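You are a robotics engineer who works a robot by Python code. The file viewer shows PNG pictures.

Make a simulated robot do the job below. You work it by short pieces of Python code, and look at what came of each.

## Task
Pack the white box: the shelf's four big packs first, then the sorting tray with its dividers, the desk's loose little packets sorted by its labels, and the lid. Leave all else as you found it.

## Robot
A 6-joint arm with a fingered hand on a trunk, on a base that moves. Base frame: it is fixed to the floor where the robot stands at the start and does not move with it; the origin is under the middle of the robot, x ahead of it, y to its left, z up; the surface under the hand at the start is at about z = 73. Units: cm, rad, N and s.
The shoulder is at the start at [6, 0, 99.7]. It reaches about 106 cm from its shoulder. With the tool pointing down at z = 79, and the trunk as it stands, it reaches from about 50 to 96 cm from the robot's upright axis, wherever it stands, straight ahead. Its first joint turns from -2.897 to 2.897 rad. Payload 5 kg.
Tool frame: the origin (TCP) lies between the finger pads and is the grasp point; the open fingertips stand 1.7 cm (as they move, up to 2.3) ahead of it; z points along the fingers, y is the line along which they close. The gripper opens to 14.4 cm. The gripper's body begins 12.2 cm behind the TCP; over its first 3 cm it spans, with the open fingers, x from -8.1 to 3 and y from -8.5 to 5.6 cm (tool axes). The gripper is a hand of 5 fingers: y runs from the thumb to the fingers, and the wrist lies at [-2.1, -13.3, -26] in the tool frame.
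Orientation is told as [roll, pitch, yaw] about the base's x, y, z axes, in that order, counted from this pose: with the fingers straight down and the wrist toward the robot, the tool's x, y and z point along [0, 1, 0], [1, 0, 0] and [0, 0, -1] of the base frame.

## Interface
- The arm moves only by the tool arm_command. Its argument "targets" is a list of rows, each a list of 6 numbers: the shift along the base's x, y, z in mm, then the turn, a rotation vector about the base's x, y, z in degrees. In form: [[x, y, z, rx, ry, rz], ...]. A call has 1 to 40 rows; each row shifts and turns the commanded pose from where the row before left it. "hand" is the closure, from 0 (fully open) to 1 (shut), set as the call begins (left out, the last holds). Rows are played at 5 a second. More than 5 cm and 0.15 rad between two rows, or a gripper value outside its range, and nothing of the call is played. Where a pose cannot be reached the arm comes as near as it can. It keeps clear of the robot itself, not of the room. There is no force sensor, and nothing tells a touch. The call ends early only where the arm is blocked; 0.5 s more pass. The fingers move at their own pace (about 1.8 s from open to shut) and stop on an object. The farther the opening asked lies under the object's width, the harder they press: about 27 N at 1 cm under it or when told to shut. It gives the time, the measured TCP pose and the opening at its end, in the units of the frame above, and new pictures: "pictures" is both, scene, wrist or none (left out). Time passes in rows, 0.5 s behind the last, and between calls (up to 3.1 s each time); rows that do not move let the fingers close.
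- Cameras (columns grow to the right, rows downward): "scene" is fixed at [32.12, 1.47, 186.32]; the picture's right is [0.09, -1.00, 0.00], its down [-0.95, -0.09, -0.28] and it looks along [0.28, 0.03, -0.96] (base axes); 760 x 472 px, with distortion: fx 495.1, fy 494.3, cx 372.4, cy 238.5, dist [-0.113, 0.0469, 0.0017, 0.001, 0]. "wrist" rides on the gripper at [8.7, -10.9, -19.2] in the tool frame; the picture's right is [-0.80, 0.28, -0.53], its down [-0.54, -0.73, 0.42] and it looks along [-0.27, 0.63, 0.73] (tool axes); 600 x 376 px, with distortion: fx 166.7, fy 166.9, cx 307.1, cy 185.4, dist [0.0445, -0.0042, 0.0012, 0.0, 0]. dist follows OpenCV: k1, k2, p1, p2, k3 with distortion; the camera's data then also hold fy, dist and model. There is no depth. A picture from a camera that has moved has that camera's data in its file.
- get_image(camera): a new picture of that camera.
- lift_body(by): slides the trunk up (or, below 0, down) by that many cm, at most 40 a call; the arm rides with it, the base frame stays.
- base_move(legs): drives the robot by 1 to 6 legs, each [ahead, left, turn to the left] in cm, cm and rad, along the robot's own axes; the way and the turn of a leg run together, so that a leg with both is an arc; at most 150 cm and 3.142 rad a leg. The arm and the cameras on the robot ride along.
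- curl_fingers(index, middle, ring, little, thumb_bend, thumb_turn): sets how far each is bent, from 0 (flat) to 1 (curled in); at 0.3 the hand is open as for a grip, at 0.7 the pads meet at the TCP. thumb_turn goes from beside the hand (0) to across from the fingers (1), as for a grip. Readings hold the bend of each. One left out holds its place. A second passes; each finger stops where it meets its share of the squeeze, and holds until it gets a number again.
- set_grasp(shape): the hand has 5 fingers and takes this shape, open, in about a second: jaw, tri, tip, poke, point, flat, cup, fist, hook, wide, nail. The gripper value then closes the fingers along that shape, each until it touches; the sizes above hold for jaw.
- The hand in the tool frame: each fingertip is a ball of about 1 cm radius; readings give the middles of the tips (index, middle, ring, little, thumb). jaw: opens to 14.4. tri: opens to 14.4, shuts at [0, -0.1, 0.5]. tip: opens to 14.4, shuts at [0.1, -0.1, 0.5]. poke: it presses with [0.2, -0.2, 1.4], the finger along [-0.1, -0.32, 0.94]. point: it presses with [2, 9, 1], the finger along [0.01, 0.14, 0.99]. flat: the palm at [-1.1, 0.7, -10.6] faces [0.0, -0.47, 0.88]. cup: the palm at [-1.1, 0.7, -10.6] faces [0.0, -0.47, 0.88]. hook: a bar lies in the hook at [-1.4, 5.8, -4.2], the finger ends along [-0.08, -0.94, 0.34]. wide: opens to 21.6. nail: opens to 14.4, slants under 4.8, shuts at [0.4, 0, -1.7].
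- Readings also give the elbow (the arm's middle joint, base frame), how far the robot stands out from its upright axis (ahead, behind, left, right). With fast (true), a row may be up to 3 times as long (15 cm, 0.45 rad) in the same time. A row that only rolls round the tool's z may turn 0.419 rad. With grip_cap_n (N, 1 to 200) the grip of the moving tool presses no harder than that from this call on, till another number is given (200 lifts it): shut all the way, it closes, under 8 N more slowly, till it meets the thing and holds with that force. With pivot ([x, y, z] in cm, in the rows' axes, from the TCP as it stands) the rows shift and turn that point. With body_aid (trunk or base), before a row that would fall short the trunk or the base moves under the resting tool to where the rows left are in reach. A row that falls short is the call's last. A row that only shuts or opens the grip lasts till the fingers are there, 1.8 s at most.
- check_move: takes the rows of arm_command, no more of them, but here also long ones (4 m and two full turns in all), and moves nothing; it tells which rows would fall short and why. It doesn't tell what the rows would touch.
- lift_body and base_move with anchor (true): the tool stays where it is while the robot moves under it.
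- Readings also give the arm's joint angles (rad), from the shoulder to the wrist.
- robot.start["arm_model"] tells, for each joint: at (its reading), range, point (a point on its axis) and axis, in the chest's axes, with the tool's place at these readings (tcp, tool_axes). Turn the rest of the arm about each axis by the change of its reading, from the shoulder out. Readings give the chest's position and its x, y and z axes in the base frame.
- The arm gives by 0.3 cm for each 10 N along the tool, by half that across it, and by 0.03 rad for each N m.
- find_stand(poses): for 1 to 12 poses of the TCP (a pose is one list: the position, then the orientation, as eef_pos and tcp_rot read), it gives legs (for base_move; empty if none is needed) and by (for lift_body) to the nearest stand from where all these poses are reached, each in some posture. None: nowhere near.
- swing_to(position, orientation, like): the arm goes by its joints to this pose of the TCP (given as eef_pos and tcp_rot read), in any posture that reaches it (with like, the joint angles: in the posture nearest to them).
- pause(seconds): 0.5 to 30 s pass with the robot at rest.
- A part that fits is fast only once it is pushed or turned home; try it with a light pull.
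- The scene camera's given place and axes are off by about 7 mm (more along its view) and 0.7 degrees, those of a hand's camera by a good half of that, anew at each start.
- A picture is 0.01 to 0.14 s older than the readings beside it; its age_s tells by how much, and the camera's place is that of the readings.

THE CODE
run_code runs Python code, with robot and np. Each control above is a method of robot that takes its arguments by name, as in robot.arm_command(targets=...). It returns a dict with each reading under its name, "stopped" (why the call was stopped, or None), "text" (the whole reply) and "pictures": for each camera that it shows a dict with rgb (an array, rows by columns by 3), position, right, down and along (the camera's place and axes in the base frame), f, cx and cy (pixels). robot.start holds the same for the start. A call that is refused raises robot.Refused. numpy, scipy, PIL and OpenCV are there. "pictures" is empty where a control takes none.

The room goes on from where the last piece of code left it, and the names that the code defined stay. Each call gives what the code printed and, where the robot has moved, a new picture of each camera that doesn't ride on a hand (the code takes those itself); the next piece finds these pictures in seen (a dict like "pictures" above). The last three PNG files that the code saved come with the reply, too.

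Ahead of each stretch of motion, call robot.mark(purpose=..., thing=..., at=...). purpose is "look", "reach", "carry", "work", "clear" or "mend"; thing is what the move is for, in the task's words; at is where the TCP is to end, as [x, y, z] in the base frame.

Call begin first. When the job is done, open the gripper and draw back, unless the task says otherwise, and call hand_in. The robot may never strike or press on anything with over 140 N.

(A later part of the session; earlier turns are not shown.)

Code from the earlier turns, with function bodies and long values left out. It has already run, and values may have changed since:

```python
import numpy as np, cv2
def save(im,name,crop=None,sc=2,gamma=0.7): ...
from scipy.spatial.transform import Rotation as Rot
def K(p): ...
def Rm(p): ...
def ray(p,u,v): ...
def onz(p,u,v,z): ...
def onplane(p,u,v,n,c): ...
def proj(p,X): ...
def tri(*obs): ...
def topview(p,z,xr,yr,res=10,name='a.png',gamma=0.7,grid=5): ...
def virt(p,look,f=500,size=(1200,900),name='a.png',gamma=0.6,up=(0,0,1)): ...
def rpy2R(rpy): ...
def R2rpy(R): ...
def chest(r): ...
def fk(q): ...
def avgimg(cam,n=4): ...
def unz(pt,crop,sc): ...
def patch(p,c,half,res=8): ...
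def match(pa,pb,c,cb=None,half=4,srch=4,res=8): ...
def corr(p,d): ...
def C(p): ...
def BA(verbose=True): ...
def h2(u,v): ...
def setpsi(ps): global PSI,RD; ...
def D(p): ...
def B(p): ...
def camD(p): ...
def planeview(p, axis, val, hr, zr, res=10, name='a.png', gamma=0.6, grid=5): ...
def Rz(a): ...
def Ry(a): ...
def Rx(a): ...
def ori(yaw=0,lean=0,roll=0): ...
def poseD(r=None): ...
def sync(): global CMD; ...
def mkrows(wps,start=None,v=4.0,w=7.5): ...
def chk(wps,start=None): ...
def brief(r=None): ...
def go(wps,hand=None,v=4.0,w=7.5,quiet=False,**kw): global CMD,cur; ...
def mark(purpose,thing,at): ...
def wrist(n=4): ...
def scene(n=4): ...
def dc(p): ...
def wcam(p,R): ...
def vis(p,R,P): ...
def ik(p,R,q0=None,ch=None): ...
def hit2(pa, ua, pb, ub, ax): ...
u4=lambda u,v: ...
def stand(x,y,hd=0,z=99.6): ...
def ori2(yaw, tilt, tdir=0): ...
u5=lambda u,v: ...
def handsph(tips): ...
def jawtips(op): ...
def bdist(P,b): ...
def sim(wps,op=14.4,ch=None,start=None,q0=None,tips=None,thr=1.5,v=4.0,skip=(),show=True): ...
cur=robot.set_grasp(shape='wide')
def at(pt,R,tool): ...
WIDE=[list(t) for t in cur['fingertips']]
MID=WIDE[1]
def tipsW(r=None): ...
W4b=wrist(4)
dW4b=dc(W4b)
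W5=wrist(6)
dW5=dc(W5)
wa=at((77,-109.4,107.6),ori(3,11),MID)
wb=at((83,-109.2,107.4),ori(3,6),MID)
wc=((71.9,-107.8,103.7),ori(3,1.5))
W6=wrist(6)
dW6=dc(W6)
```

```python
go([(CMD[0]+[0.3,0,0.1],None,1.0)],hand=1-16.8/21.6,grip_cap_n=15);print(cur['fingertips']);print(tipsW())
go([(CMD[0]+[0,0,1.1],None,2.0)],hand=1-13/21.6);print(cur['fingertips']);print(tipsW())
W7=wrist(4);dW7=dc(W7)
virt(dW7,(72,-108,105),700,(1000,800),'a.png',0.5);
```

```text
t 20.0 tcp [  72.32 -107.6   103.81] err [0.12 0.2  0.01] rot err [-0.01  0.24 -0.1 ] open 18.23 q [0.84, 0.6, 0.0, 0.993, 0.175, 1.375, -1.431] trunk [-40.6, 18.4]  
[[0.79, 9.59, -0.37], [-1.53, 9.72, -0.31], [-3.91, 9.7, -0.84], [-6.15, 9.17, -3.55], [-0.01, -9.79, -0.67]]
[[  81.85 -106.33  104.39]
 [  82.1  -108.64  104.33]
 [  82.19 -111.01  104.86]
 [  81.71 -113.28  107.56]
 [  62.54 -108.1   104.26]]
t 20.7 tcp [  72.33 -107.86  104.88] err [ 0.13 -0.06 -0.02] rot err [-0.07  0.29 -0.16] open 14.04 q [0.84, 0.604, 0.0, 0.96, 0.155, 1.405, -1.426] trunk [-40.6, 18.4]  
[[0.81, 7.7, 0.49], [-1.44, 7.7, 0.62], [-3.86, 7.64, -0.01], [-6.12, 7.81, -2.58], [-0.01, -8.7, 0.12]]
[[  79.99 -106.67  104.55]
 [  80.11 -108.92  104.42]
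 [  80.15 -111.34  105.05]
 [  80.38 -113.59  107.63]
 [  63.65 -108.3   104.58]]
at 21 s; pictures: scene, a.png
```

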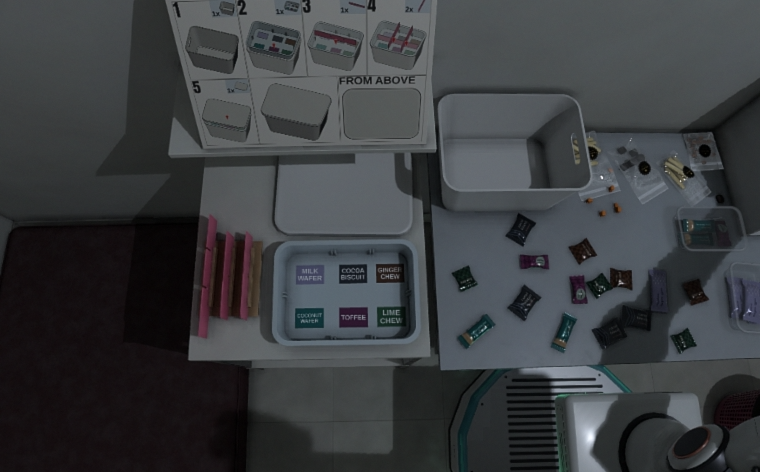

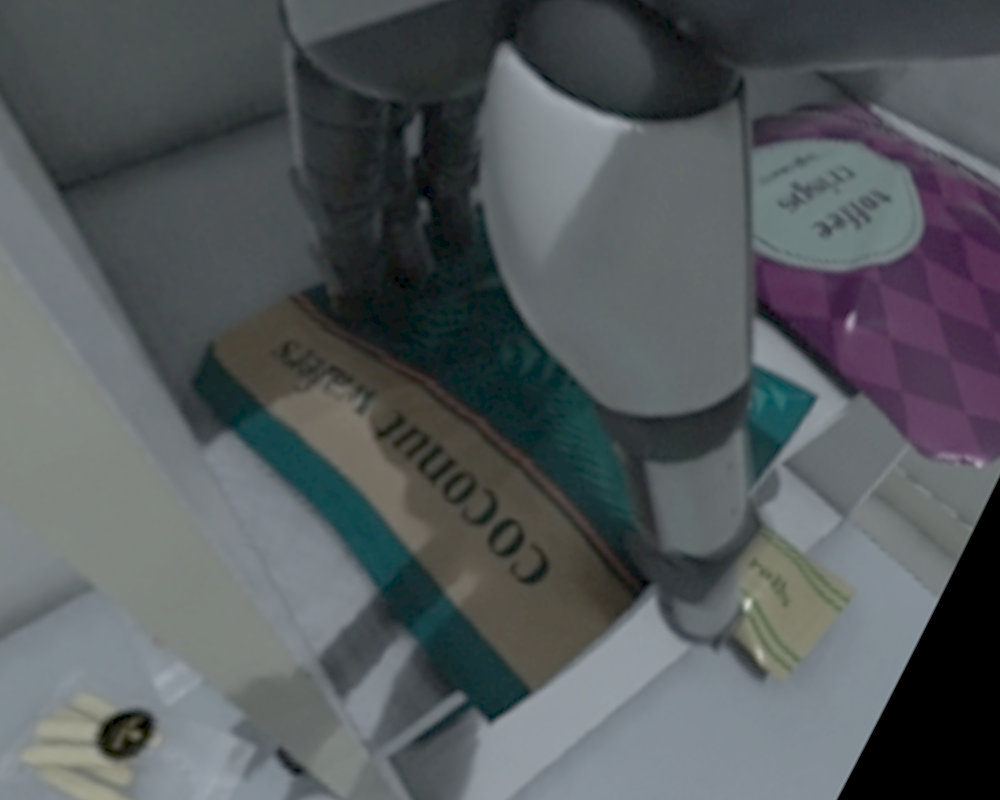

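```python
W7=wrist(4);dW7=dc(W7)
virt(dW7,(72,-108,105),700,(1000,800),'a.png',0.5);
o=robot.get_image(camera='wrist');print(o['text'],o['taken'])
```

```text
taken
at 22 s; pictures: a.png
```

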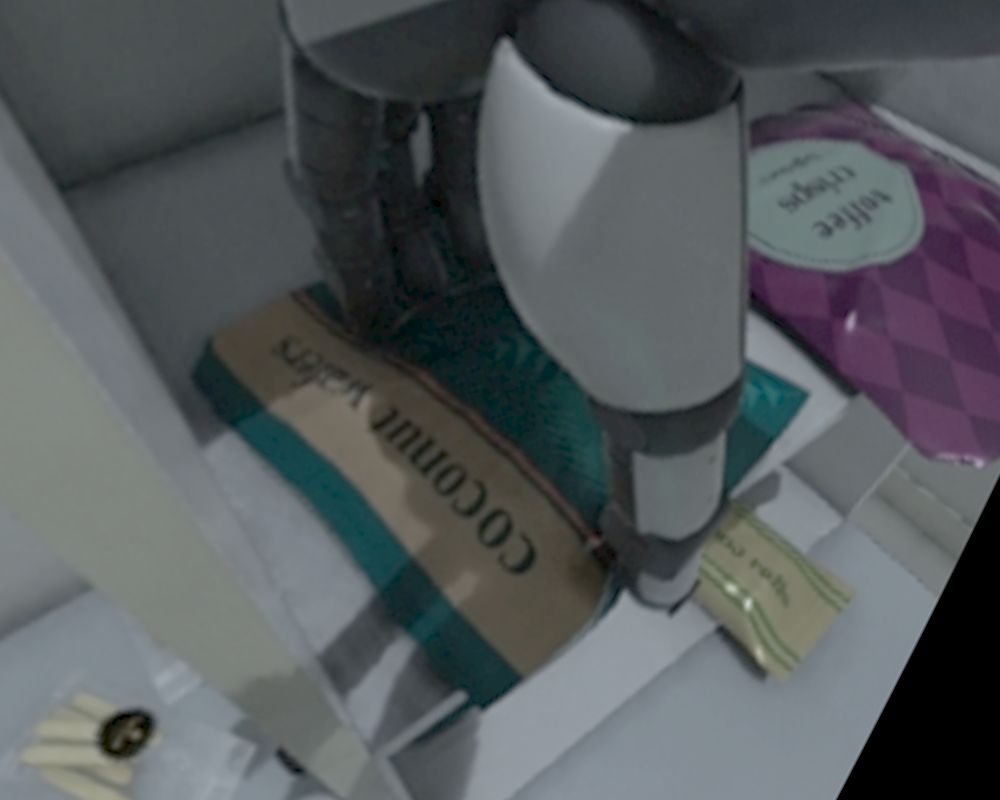

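```python
go([(CMD[0]+[0,0,0.45],None,0.2)],hand=1-7/21.6);print(cur['fingertips']);print(tipsW())
```

```text
t 22.9 tcp [  72.5  -107.9   105.34] err [ 0.3  -0.1  -0.01] rot err [ 0.1   0.25 -0.1 ] open 8.84 q [0.838, 0.611, 0.0, 0.939, 0.148, 1.421, -1.422] trunk [-40.6, 18.4]  
[[0.79, 5.04, 0.63], [-1.49, 5.62, 0.55], [-3.91, 5.4, 0.06], [-5.98, 5.55, -1.62], [0.11, -4.94, 0.58]]
[[  77.51 -106.86  104.82]
 [  78.2  -109.1   104.91]
 [  78.09 -111.53  105.39]
 [  78.31 -113.6   107.07]
 [  67.58 -108.04  104.65]]
at 23 s; pictures: scene
```

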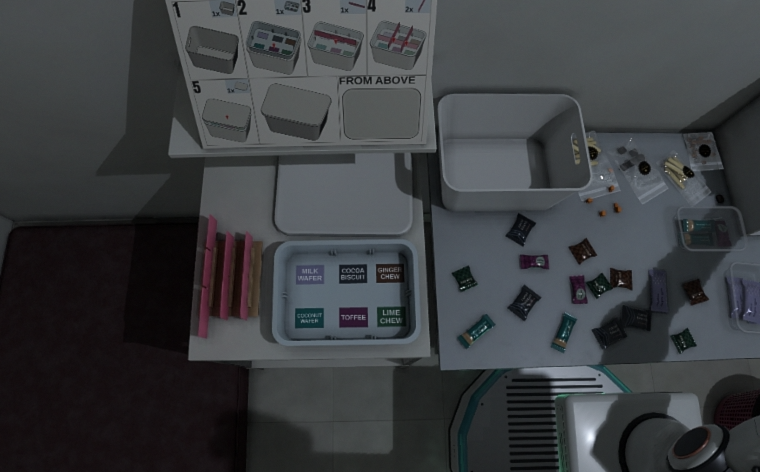

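```python
W7=wrist(4);dW7=dc(W7)
virt(dW7,(72,-108,105),700,(1000,800),'a.png',0.5);
```

```text
at 24 s; pictures: a.png
```

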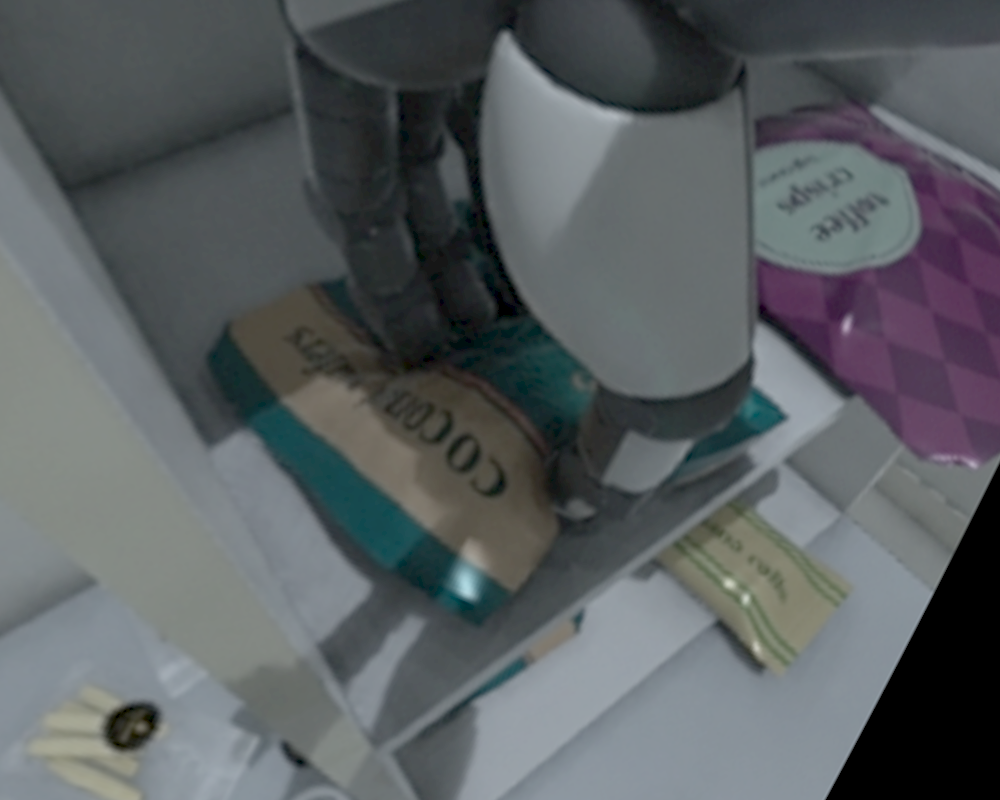

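```python
go([(CMD[0]+[0,0,-0.2],None,0.07)],hand=1-4.5/21.6);print(cur['fingertips'])
mark('carry',"big pack (upper left, teal) into the white box",(82.7,-34,78))
wa=(CMD[0]+[-1.5,0,2.0],ori(3,6))
sim([wa],op=5,thr=2.5)
go([(*wa,1.0)]);print(cur['fingertips'])
W7=wrist(2);dW7=dc(W7)
virt(dW7,(72,-108,105),700,(1000,800),'a.png',0.5);
```

```text
t 25.1 tcp [  72.42 -107.86  105.22] err [ 0.22 -0.06  0.07] rot err [-0.23 -0.06 -0.11] open 3.48 q [0.838, 0.606, 0.0, 0.951, 0.157, 1.41, -1.426] trunk [-40.6, 18.4]  
[[0.79, 2.31, 0.51], [-1.48, 2.64, 0.61], [-3.87, 2.09, -0.03], [-6.12, 2.26, -1.76], [-0.02, -3.04, 0.33]]
0 [  70.7  -107.8   107.15] err 0.0 dq 0.11 min|q6| 1.37 [ 0.89  0.53  0.    1.06  0.27  1.37 -1.5 ] {'sh1': (1.8, 'ttip')}
t 26.2 tcp [  70.86 -107.75  107.21] err [0.16 0.05 0.06] rot err [ 0.1   0.22 -0.09] open 3.22 q [0.883, 0.529, 0.0, 1.051, 0.262, 1.377, -1.492] trunk [-40.6, 18.4]  
[[0.79, 2.31, 0.51], [-1.58, 2.55, 0.66], [-3.94, 1.75, 0.11], [-6.11, 1.98, -1.66], [0.02, -3.21, 0.49]]
at 26 s; pictures: scene, a.png
```

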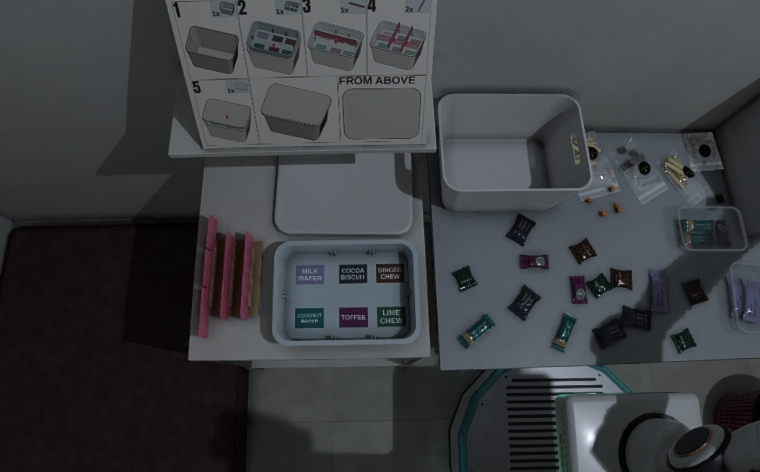

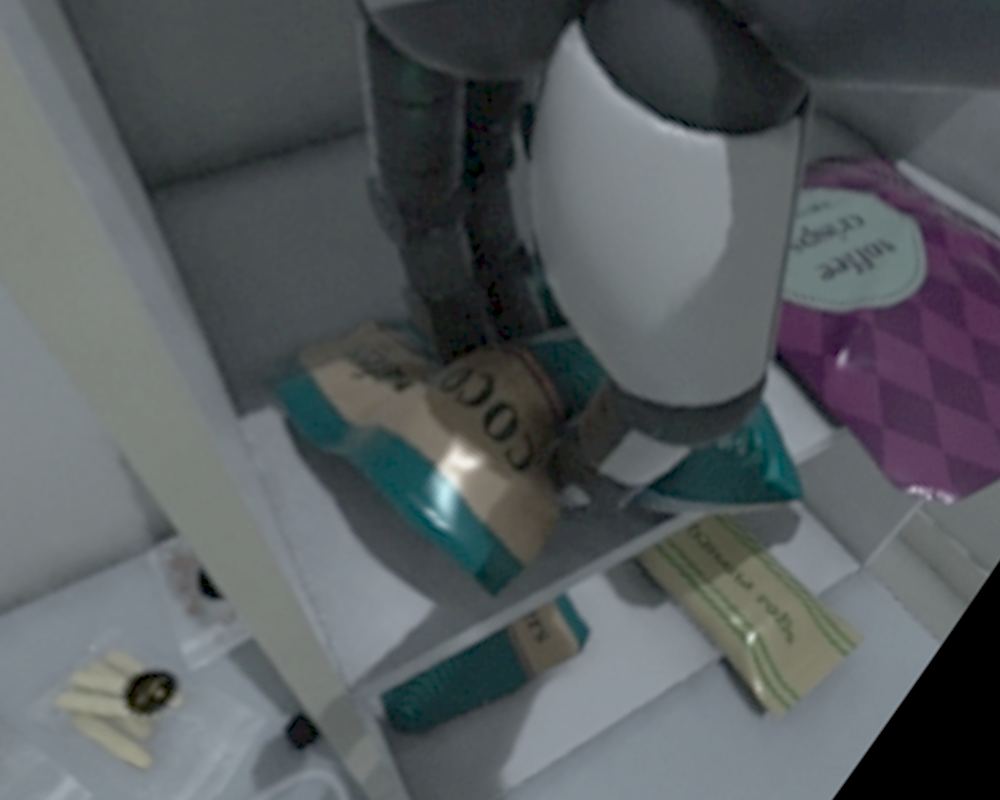

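```python
def smooth(wps,start=None,step=3.8,cut=0.35):
    # round the corners of a polyline of poses (Chaikin), then resample evenly
    P=[start or CMD]+[(np.array(w_[0],float),w_[1]) for w_ in wps]
    for i in range(1,len(P)):
        if P[i][1] is None: P[i]=(P[i][0],P[i-1][1])
    def lerp(a,b,t): return (a[0]+(b[0]-a[0])*t,Rot.from_rotvec(Rot.from_matrix(b[1]@a[1].T).as_rotvec()*t).as_matrix()@a[1])
    def dist(a,b): return max(np.linalg.norm(a[0]-b[0])/step,np.linalg.norm(Rot.from_matrix(b[1]@a[1].T).as_rotvec())/0.125)
    Q=[P[0]]
    for i in range(1,len(P)-1):
        la=np.linalg.norm(P[i][0]-P[i-1][0]);lb=np.linalg.norm(P[i+1][0]-P[i][0]);c=min(6,cut*la,cut*lb)
        a=lerp(P[i],P[i-1],c/max(la,1e-6));b=lerp(P[i],P[i+1],c/max(lb,1e-6))
        Q+=[lerp(lerp(a,P[i],t),lerp(P[i],b,t),t) for t in np.linspace(0,1,5)]
    Q.append(P[-1])
    s_=np.r_[0,np.cumsum([dist(Q[i],Q[i+1]) for i in range(len(Q)-1)])];n=max(1,int(np.ceil(s_[-1])));out=[]
    for t in np.linspace(0,s_[-1],n+1)[1:]:
        i=min(len(Q)-2,np.searchsorted(s_,t,side='right')-1);a=lerp(Q[i],Q[i+1],(t-s_[i])/max(s_[i+1]-s_[i],1e-9));out.append((a[0],a[1],4.9))
    return out
def flow(wps,step=3.8,**kw): return go(smooth(wps,None,step),w=8.4,**kw)
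path=[((53,-106,109),ori(3,8)),((55,-80,106),ori(3,6)),((74,-42,103),ori(0,2)),((82,-30.5,100),ori(0,0))]
st,q=sim(path,op=4,thr=2.5)
sim([((82,-30,77),ori(0,-3))],op=4,start=st,q0=q,thr=2.5);sim([((82,-30,77),ori(0,-3))],op=12,start=st,q0=q,thr=2.5)
flow(path);print(cur['fingertips'])
Wx=wrist(2);dWx=dc(Wx);save(Wx['rgb'],'a.png',None,2.2,0.6)
Sx=scene(2);save(Sx['rgb'],'b.png',(400,60,660,280),4)
```

```text
0 [  53. -106.  109.] err 0.0 dq 0.13 min|q6| 1.37 [ 1.15  0.18  0.    1.51  0.35  1.48 -1.84] {}
1 [ 55. -80. 106.] err 0.0 dq 0.12 min|q6| 1.10 [ 0.74 -0.4   0.    2.15  0.36  1.1  -1.39] {}
2 [ 74. -42. 103.] err 0.0 dq 0.20 min|q6| 0.74 [-0.41  0.05  0.    1.77 -0.59  0.83  0.38] {}
3 [ 82.  -30.5 100. ] err 0.0 dq 0.13 min|q6| 0.85 [-0.53  0.43  0.    1.33 -0.67  0.97  0.44] {}
0 [ 82. -30.  77.] err 0.0 dq 0.08 min|q6| 0.56 [-0.53  0.69  0.    1.52 -0.76  0.56  0.85] {'desk': (1.8, 'tip1')}
0 [ 82. -30.  77.] err 0.0 dq 0.08 min|q6| 0.56 [-0.53  0.69  0.    1.52 -0.76  0.56  0.85] {'boxF': (2.0, 'tip_'), 'boxB': (2.2, 'dip2'), 'boxF2': (1.2, 'ttip'), 'boxB2': (1.4, 'dip2'), 'desk': (1.8, 'tip1')}
t 32.9 tcp [ 56.3  -77.55 105.98] err [-25.7  -47.05   5.98] rot err [ 0.14 -5.38  2.95] open 3.19 q [0.641, -0.408, 0.0, 2.149, 0.326, 1.045, -1.262] trunk [-40.6, 18.4]  
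[[0.79, 2.31, 0.51], [-1.58, 2.55, 0.66], [-3.94, 1.75, 0.11], [-6.11, 1.98, -1.66], [0.06, -3.28, 0.54]]
at 33 s; pictures: scene, a.png, b.png
```

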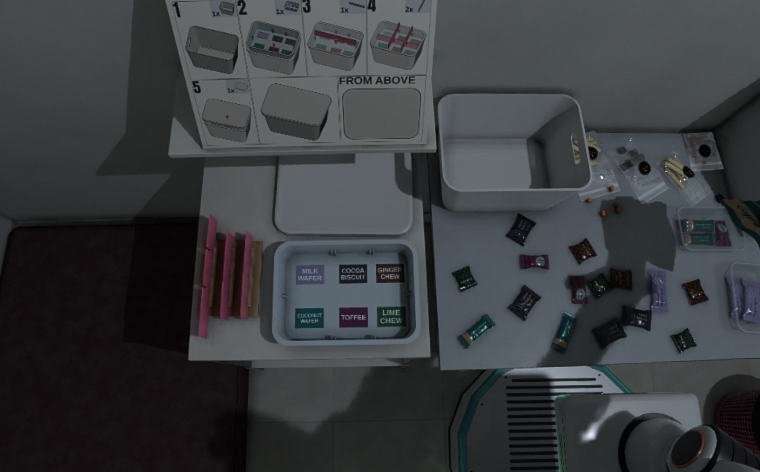

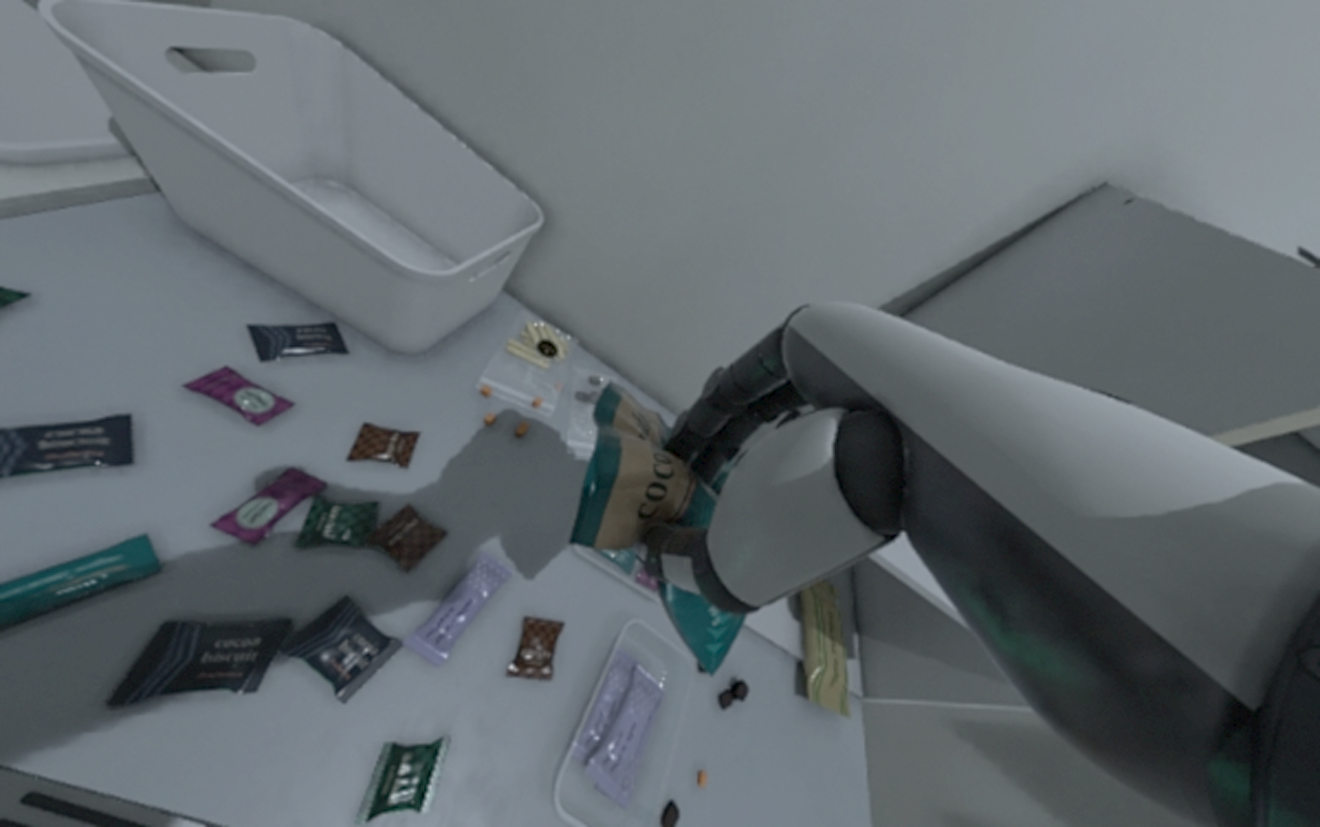

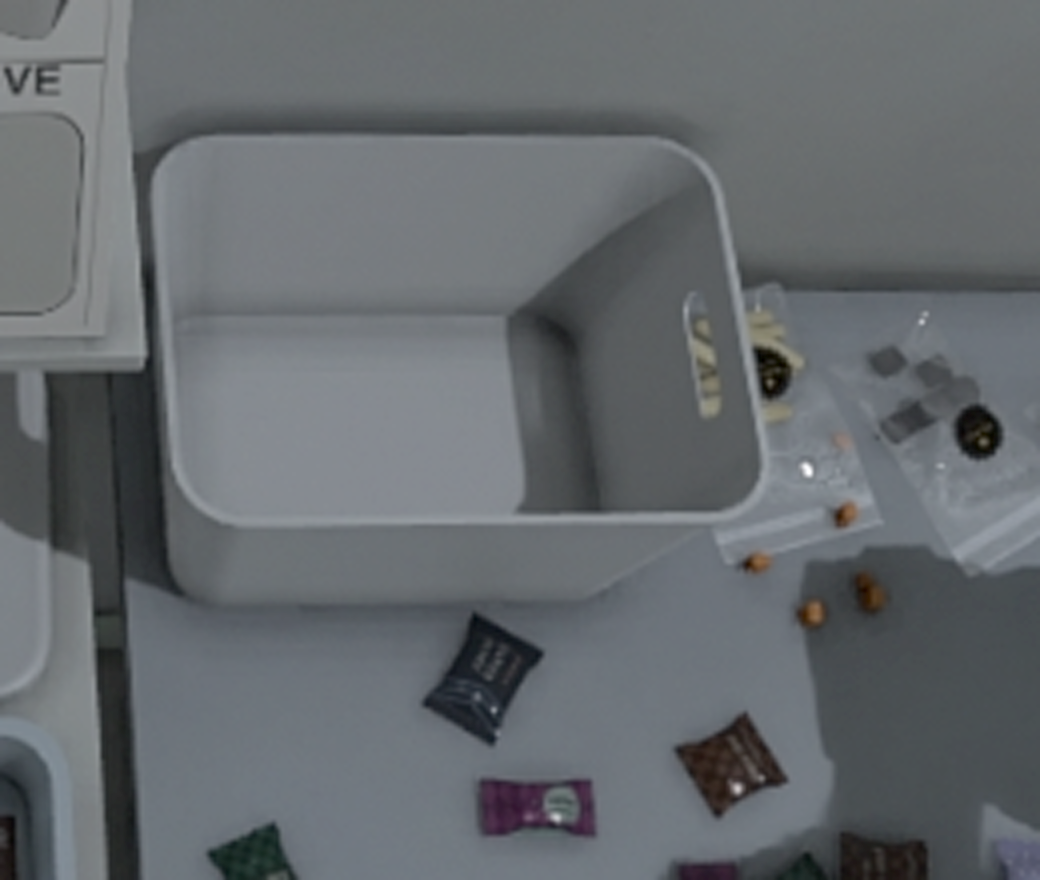

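```python
print(cur['text']);print({k:v for k,v in cur.items() if k not in('text','pictures')}.keys())
Wmid=Wx
sync();chk([((74,-42,103),ori(0,2)),((82,-30.5,100),ori(0,0))]);
```

```text
clock: 32.9
eef_pos: [64.72, -70.68, 105.98]
tcp_rot: [0.0, -0.094, 0.165]
opening: 3.19
shape: wide
bend: [0.63, 0.61, 0.66, 0.66, 0.59, 1.0]
fingertips: [[0.79, 2.31, 0.51], [-1.58, 2.55, 0.66], [-3.94, 1.75, 0.11], [-6.11, 1.98, -1.66], [0.06, -3.28, 0.54]]
joint angles: [0.641, -0.408, 0.0, 2.149, 0.326, 1.045, -1.262]
elbow: [14.48, -53.74, 133.66]
out of reach, approached as far as the arm can: row 12 (row 12: the arm would meet the robot's body; short by 0.7 cm and 0.0 rad)
joints allow a turn about the tool's z of: [0.0, -1.396]
trunk travel left (down, up): [-40.6, 18.4]
robot x, y, heading: [17.35, -60.01, 0.086]
stands out: [53.9, 31.9, 31.9, 31.9]
chest position: [17.5, -59.77, 99.72]
chest axes: [[0.9962, 0.087, -0.0002], [-0.087, 0.9962, -0.0001], [0.0002, 0.0001, 1.0]]
dict_keys(['stopped', 'clock', 'eef_pos', 'tcp_rot', 'opening', 'shape', 'bend', 'fingertips', 'joint angles', 'elbow', 'out of reach, approached as far as the arm can', "joints allow a turn about the tool's z of", 'trunk travel left (down, up)', 'robot x, y, heading', 'stands out', 'chest position', 'chest axes'])
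would fall short: row 1, 2 (row 1: the arm would meet the robot's body; short by 39.1 cm and 0.07 rad; another posture of the arm reaches the last pose; with body_aid the robot looks for a place from which the rows are in reach)
fingertips at the last pose, as now bent (base frame): [[87.5, -19.8, 99.3], [87.9, -22.2, 99.3], [87.5, -24.5, 99.8], [87.9, -26.7, 101.6], [82.0, -21.1, 99.3]]
at 37 s; pictures: scene
```

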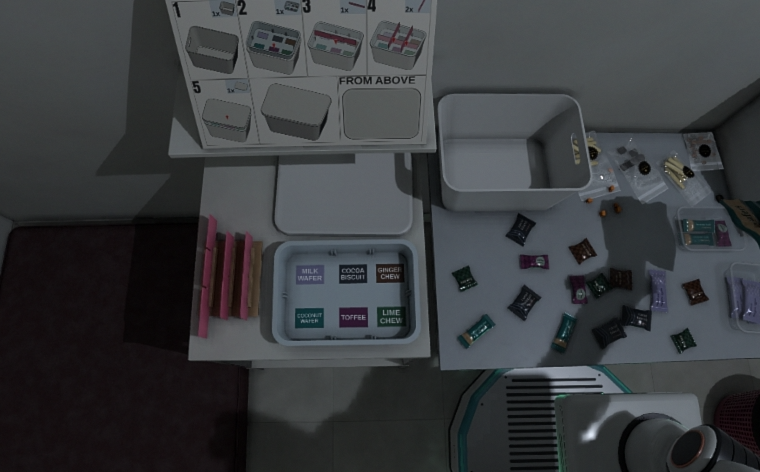

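```python
def short(r): return any(k.startswith('out of reach') for k in r)
def go(wps,hand=None,v=4.0,w=7.5,quiet=False,**kw):
    global cur,CMD
    rows,end=mkrows(wps,None,v,w)
    while rows:
        a=dict(kw)
        if hand is not None: a['hand']=float(hand)
        cur=robot.arm_command(targets=rows[:40],**a);rows=rows[40:]
        if cur['stopped'] or short(cur):
            print(cur['text']);CMD=end;brief();sync();raise RuntimeError('move ended early')
    CMD=end
    if not quiet: brief()
    return True
def ok(wps,v=4.0,w=8.4):
    rows,end=mkrows(wps,None,v,w)
    if len(rows)>40:
        k=int(np.ceil(len(rows)/40));rr=[]
        for i in range(0,len(rows),k):
            g=np.array(rows[i:i+k]);R=Rot.identity()
            for x in g: R=Rot.from_rotvec(x[3:],degrees=True)*R
            rr.append([float(x) for x in np.r_[g[:,:3].sum(0),R.as_rotvec(degrees=True)]])
        rows=rr
    o=robot.check_move(targets=rows);good='would fall short' not in o['text']
    if not good: print(o['text'])
    return good
def flow(wps,step=3.8,**kw):
    sw=smooth(wps,None,step)
    if not ok(sw): raise RuntimeError('would fall short')
    return go(sw,w=8.4,**kw)
path=[((67,-71,105),ori(3,4)),((77,-42,103),ori(0,2)),((82,-30.5,100),ori(0,0))]
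sim(path,op=4,thr=2.5)
flow(path);print(cur['fingertips'])
Wx=wrist(2);dWx=dc(Wx);save(Wx['rgb'],'a.png',None,2.2,0.6)
Sx=scene(2);save(Sx['rgb'],'b.png',(400,40,660,280),4)
```

```text
0 [ 67. -71. 105.] err 0.0 dq 0.12 min|q6| 0.83 [ 0.31 -0.2   0.    2.    0.18  0.83 -0.82] {}
1 [ 77. -42. 103.] err 0.0 dq 0.18 min|q6| 0.73 [-0.39  0.13  0.    1.67 -0.56  0.83  0.33] {}
2 [ 82.  -30.5 100. ] err 0.0 dq 0.10 min|q6| 0.86 [-0.53  0.44  0.    1.33 -0.66  0.97  0.44] {}
t 43.8 tcp [ 82.24 -30.5   99.91] err [ 0.24  0.   -0.09] rot err [-0.35 -0.34 -0.54] open 3.19 q [-0.538, 0.438, 0.0, 1.326, -0.684, 0.979, 0.457] trunk [-40.6, 18.4]  
[[0.83, 2.21, 0.52], [-1.58, 2.55, 0.66], [-3.94, 1.75, 0.11], [-6.11, 1.98, -1.66], [0.06, -3.28, 0.54]]
at 44 s; pictures: scene, a.png, b.png
```

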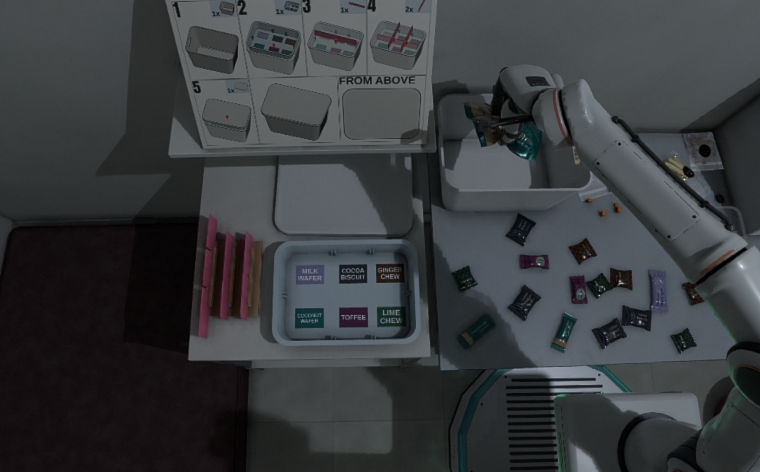

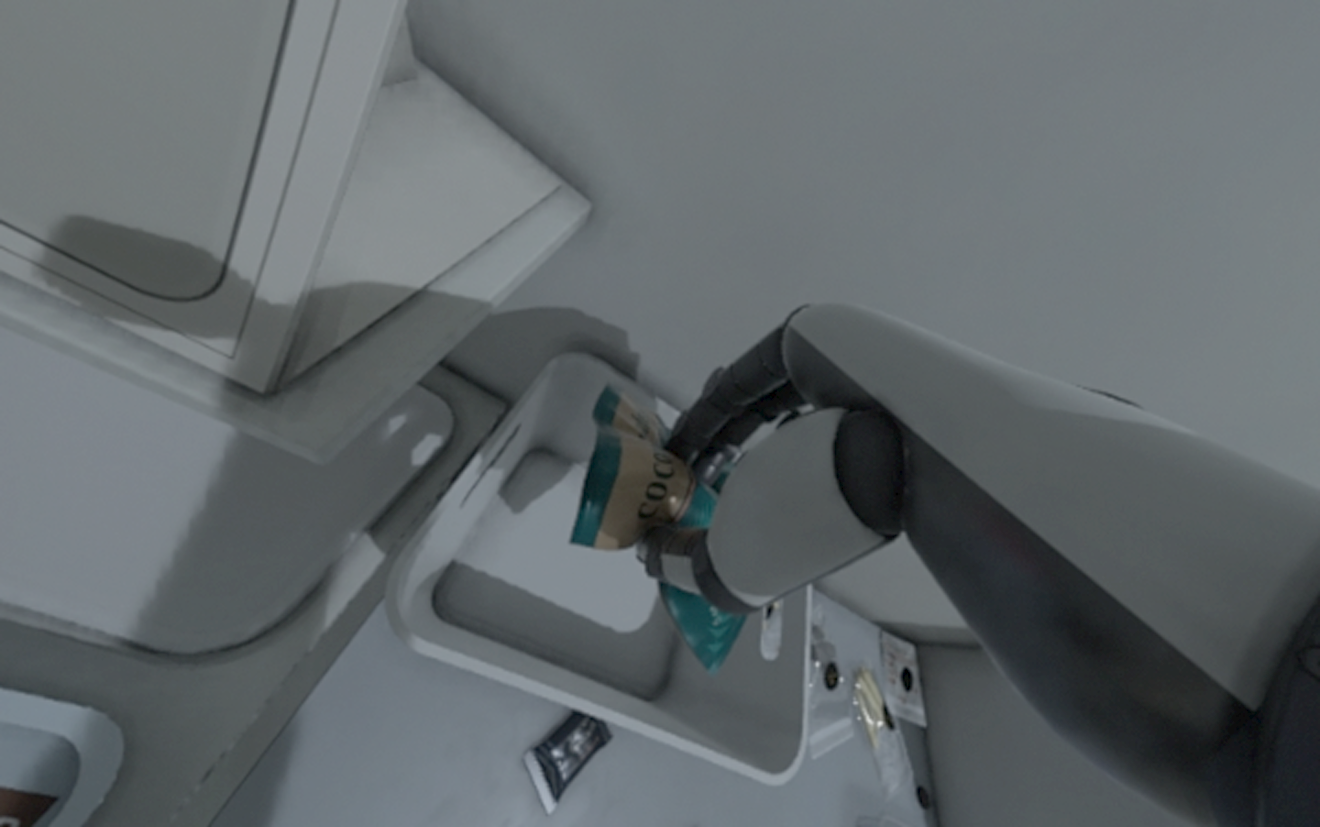

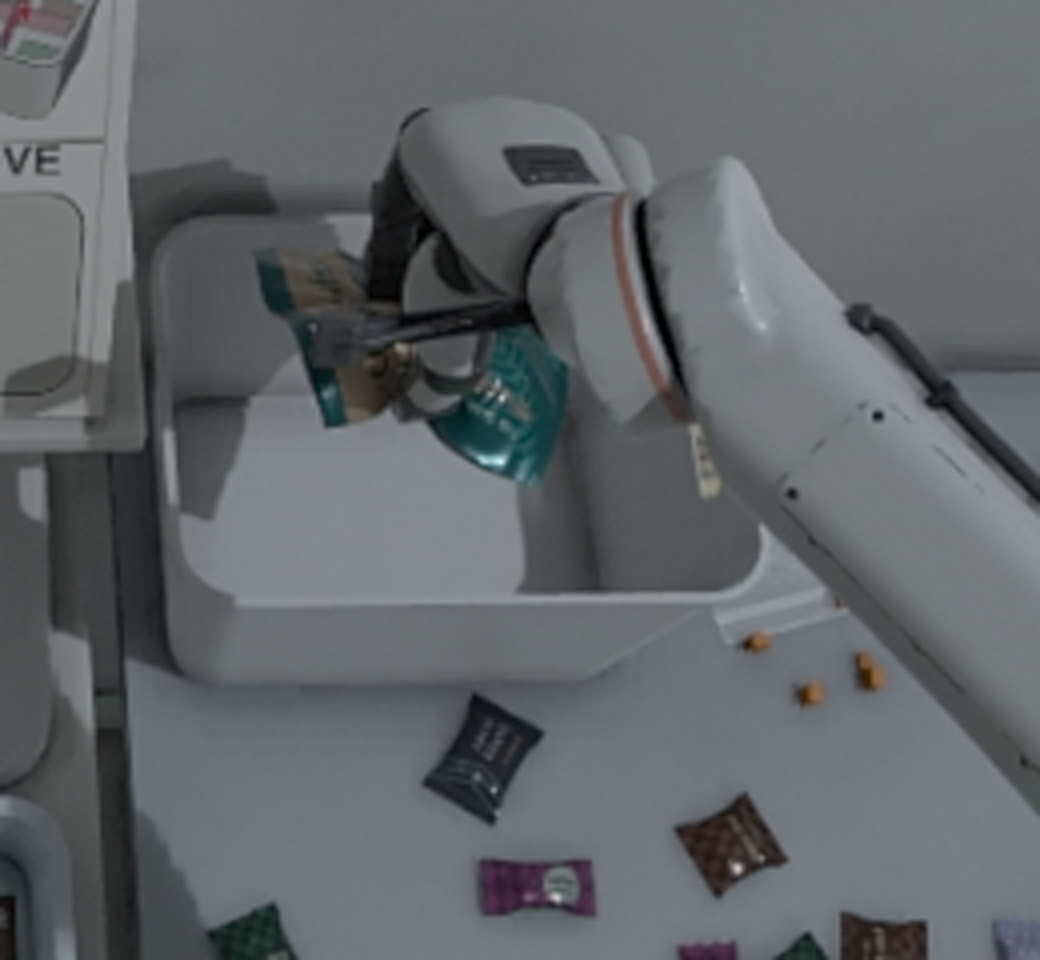

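```python
Wbox1=Wx
go([((82,-29.8,84),ori(0,-1),4),((82,-29.5,77.2),ori(0,-2),2.5)])
mark('clear',"big pack in the white box",(82,-31,100))
go([(CMD[0],None)],hand=0.5);print(cur['fingertips'])
go([((82.3,-30.5,84),ori(0,0),2.5),((81,-33,98),ori(0,2))])
Wx=wrist(2);dWx=dc(Wx);virt(dWx,(82,-35,76),600,(900,700),'a.png')
```

```text
t 49.4 tcp [ 82.39 -29.35  77.04] err [ 0.39  0.15 -0.16] rot err [-0.34 -0.22 -0.13] open 3.19 q [-0.541, 0.686, 0.0, 1.511, -0.813, 0.562, 0.902] trunk [-40.6, 18.4]  
t 50.5 tcp [ 82.33 -29.39  77.07] err [ 0.33  0.11 -0.13] rot err [-0.34 -0.34 -0.24] open 10.6 q [-0.541, 0.684, 0.0, 1.515, -0.817, 0.562, 0.906] trunk [-40.6, 18.4]  
[[0.92, 6.42, 0.48], [-1.61, 6.41, 0.51], [-3.9, 6.5, -0.06], [-6.12, 6.7, -2.02], [0.0, -6.61, 0.41]]
t 52.4 tcp [ 81.17 -32.85  98.13] err [0.17 0.15 0.13] rot err [ 0.06 -0.18 -0.48] open 10.6 q [-0.513, 0.361, 0.0, 1.492, -0.691, 0.84, 0.543] trunk [-40.6, 18.4]
at 52 s; pictures: scene, a.png
```

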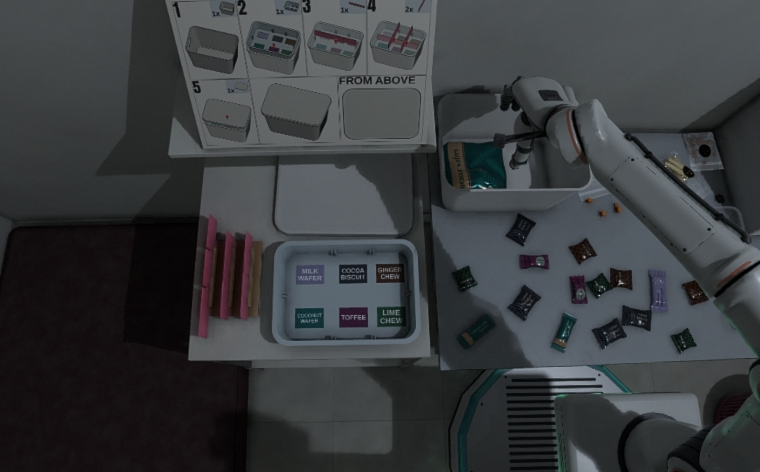

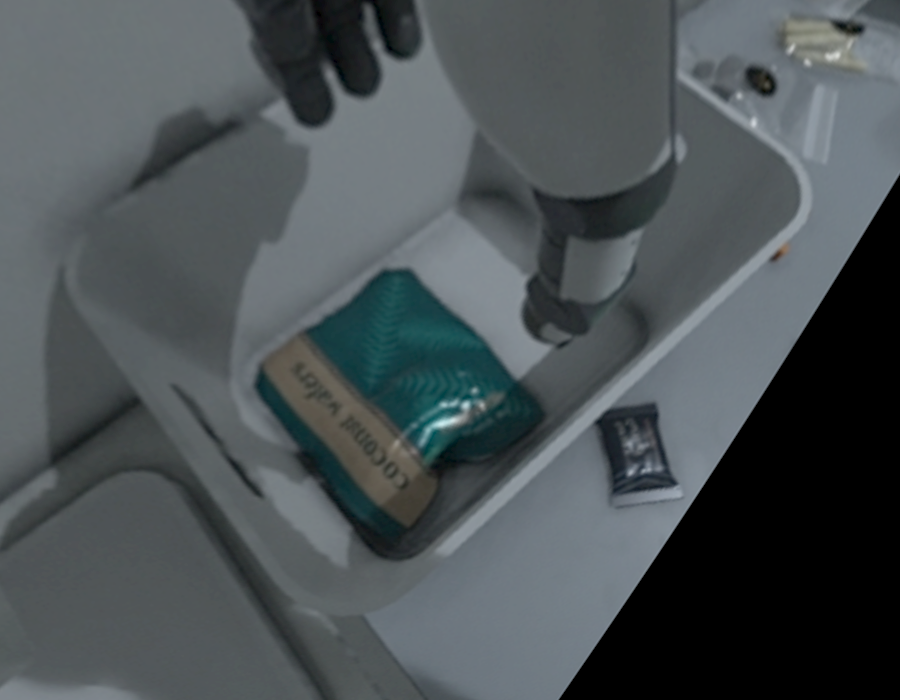

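```python
Wbox2=Wx
def widetips(h):
    g=11.8-10.8*h;z=np.interp(g,[1,7.7,9.7,11,11.8],[.6,.6,-.31,-1.64,-2.41])
    return [[0.85,g,z-.06],[-1.55,g,z],[-3.9,g,z-.55],[-6.2,g-.5,z-3.1],[0,-g-.15,z-.2]]
mark('reach',"big pack (lower left, teal)",(72.8,-107.6,76.5))
path=[((76,-48,99),ori(0,2)),((64,-72,94),ori(0,4)),((52,-90,86),ori(3,6)),((52,-107,82),ori(3,6)),((72.3,-107.6,79.3),ori(3,4))]
sim(smooth(path)[1::2],tips=widetips(0.18),thr=2.0)
print(ok(smooth(path)))
```

```text
0 [ 78.63 -40.12  98.47] err 0.0 dq 0.11 min|q6| 0.75 [-0.41  0.21  0.    1.69 -0.6   0.75  0.44] {}
1 [ 76.11 -47.2   98.68] err 0.0 dq 0.09 min|q6| 0.67 [-0.29  0.08  0.    1.84 -0.47  0.67  0.29] {}
2 [ 73.01 -53.98  97.76] err 0.0 dq 0.11 min|q6| 0.58 [-0.15 -0.04  0.    2.   -0.31  0.58  0.09] {}
3 [ 69.71 -60.59  96.38] err 0.0 dq 0.17 min|q6| 0.51 [ 0.01 -0.13  0.    2.13 -0.08  0.51 -0.2 ] {}
4 [ 66.39 -67.2   94.99] err 0.0 dq 0.22 min|q6| 0.50 [ 0.2  -0.19  0.    2.23  0.23  0.5  -0.62] {}
5 [ 62.85 -73.56  93.16] err 0.0 dq 0.24 min|q6| 0.52 [ 0.41 -0.21  0.    2.3   0.53  0.55 -1.09] {}
6 [ 58.99 -79.51  90.66] err 0.0 dq 0.23 min|q6| 0.59 [ 0.63 -0.18  0.    2.34  0.74  0.65 -1.53] {}
7 [ 55.08 -85.39  88.05] err 0.0 dq 0.19 min|q6| 0.71 [ 0.84 -0.1   0.    2.34  0.83  0.78 -1.88] {}
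8 [ 52.42 -91.95  85.67] err 0.0 dq 0.12 min|q6| 0.83 [ 1.01  0.05  0.    2.25  0.84  0.89 -2.1 ] {}
9 [ 52.   -99.21  83.83] err 0.0 dq 0.09 min|q6| 0.92 [ 1.1   0.24  0.    2.07  0.79  0.95 -2.18] {}
10 [  53.99 -105.89   82.01] err 0.0 dq 0.12 min|q6| 0.97 [ 1.12  0.43  0.    1.85  0.75  0.99 -2.16] {}
11 [  61.12 -107.27   80.79] err 0.0 dq 0.09 min|q6| 0.93 [ 1.01  0.55  0.    1.68  0.74  0.93 -2.02] {}
12 [  68.57 -107.49   79.8 ] err 0.0 dq 0.10 min|q6| 0.88 [ 0.9   0.68  0.    1.5   0.7   0.88 -1.85] {}
True
at 52 s; pictures: scene
```

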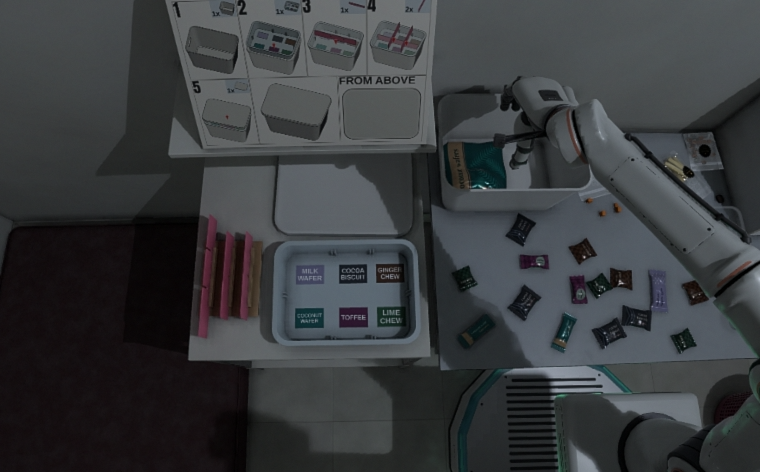

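```python
path[-1]=((72.3,-107.6,79.0),ori(3,5))
flow(path,hand=0.18);print(cur['fingertips']);print(tipsW())
Wx=wrist(4);dWx=dc(Wx)
virt(dWx,(74,-110,76),700,(1000,800),'a.png',0.5);topview(dWx,75.6,(55,96),(-135,-95),24,'b.png',0.5);
```

```text
t 58.8 tcp [  72.71 -107.28   78.72] err [ 0.41  0.32 -0.28] rot err [ 0.08 -0.38 -0.27] open 17.72 q [0.852, 0.742, 0.0, 1.419, 0.728, 0.843, -1.803] trunk [-40.6, 18.4]  
[[0.88, 9.78, -0.62], [-1.56, 9.87, -0.43], [-3.88, 9.95, -1.12], [-6.08, 9.33, -3.6], [-0.06, -10.03, -0.83]]
[[  82.34 -105.94   80.26]
 [  82.56 -108.37   80.07]
 [  82.69 -110.69   80.77]
 [  81.94 -112.93   83.17]
 [  62.66 -107.82   78.6 ]]
at 59 s; pictures: scene, a.png, b.png
```

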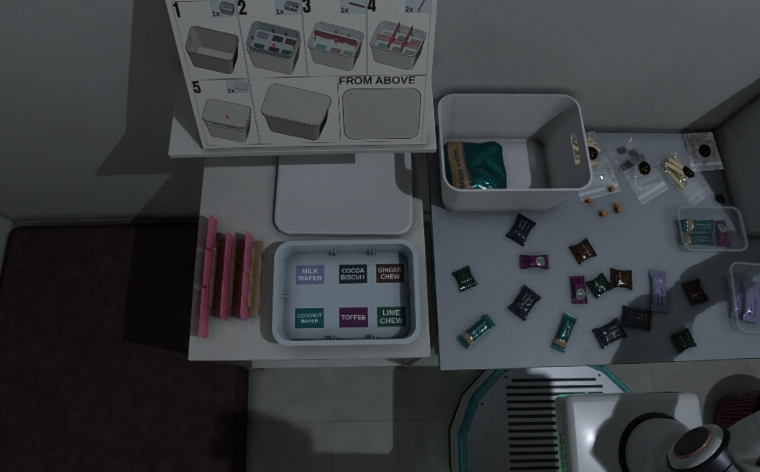

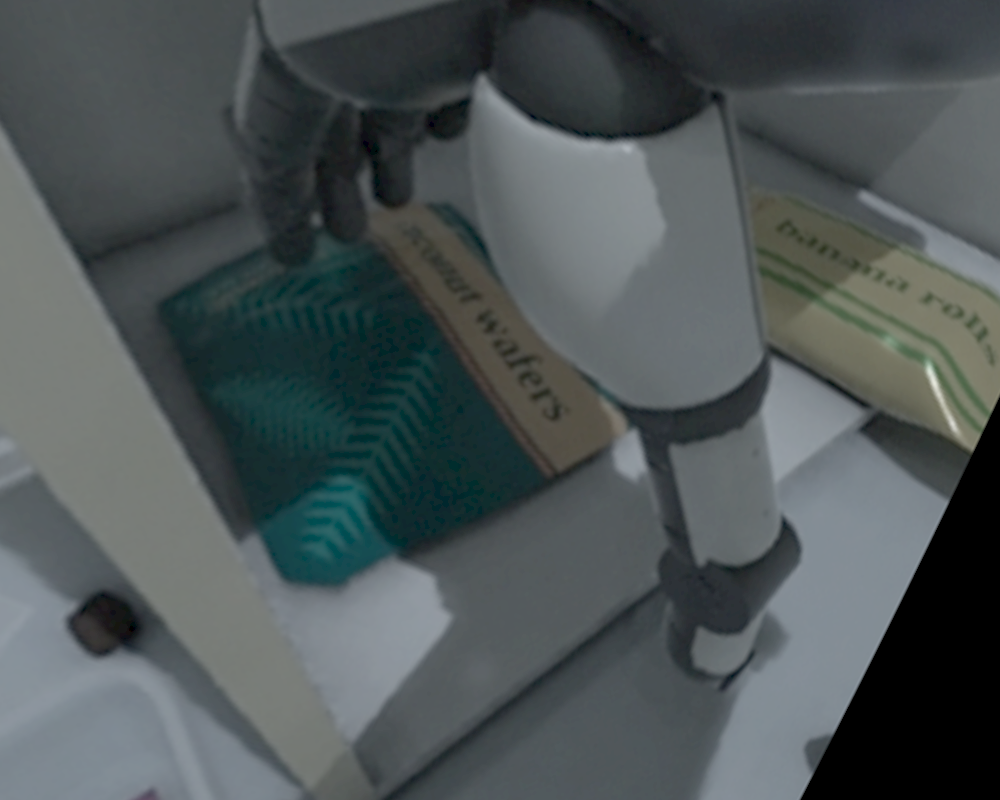

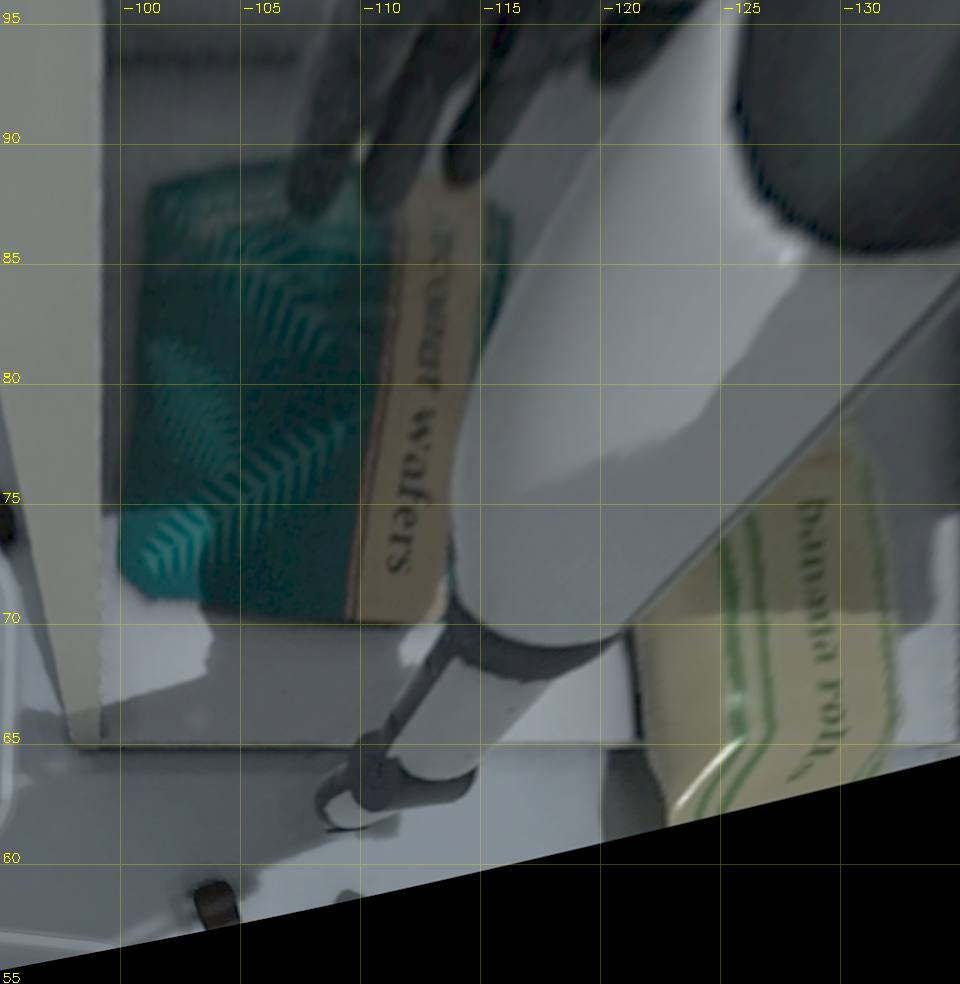

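```python
sync()
go([((72.9,-107.5,75.95),ori(3,2),1.5)],quiet=True)
go([(CMD[0],None)],hand=0.8,grip_cap_n=15);print(cur['fingertips']);print(tipsW())
Wx=wrist(1);dWx=dc(Wx)
virt(dWx,(74,-110,76),700,(1000,800),'a.png',0.5);
```

```text
t 62.0 tcp [  73.07 -107.61   76.28] err [ 0.17 -0.11  0.33] rot err [-0.22 -0.13 -0.11] open 5.68 q [0.833, 0.801, 0.0, 1.361, 0.648, 0.827, -1.724] trunk [-40.6, 18.4]  
[[0.82, 3.65, 0.6], [-1.44, 3.71, 0.59], [-3.94, 3.56, 0.14], [-5.95, 3.46, -1.69], [0.06, -4.22, 0.33]]
[[  76.69 -106.61   75.81]
 [  76.86 -108.87   75.83]
 [  76.82 -111.37   76.29]
 [  76.76 -113.38   78.12]
 [  68.87 -107.77   75.79]]
at 62 s; pictures: scene, a.png
```

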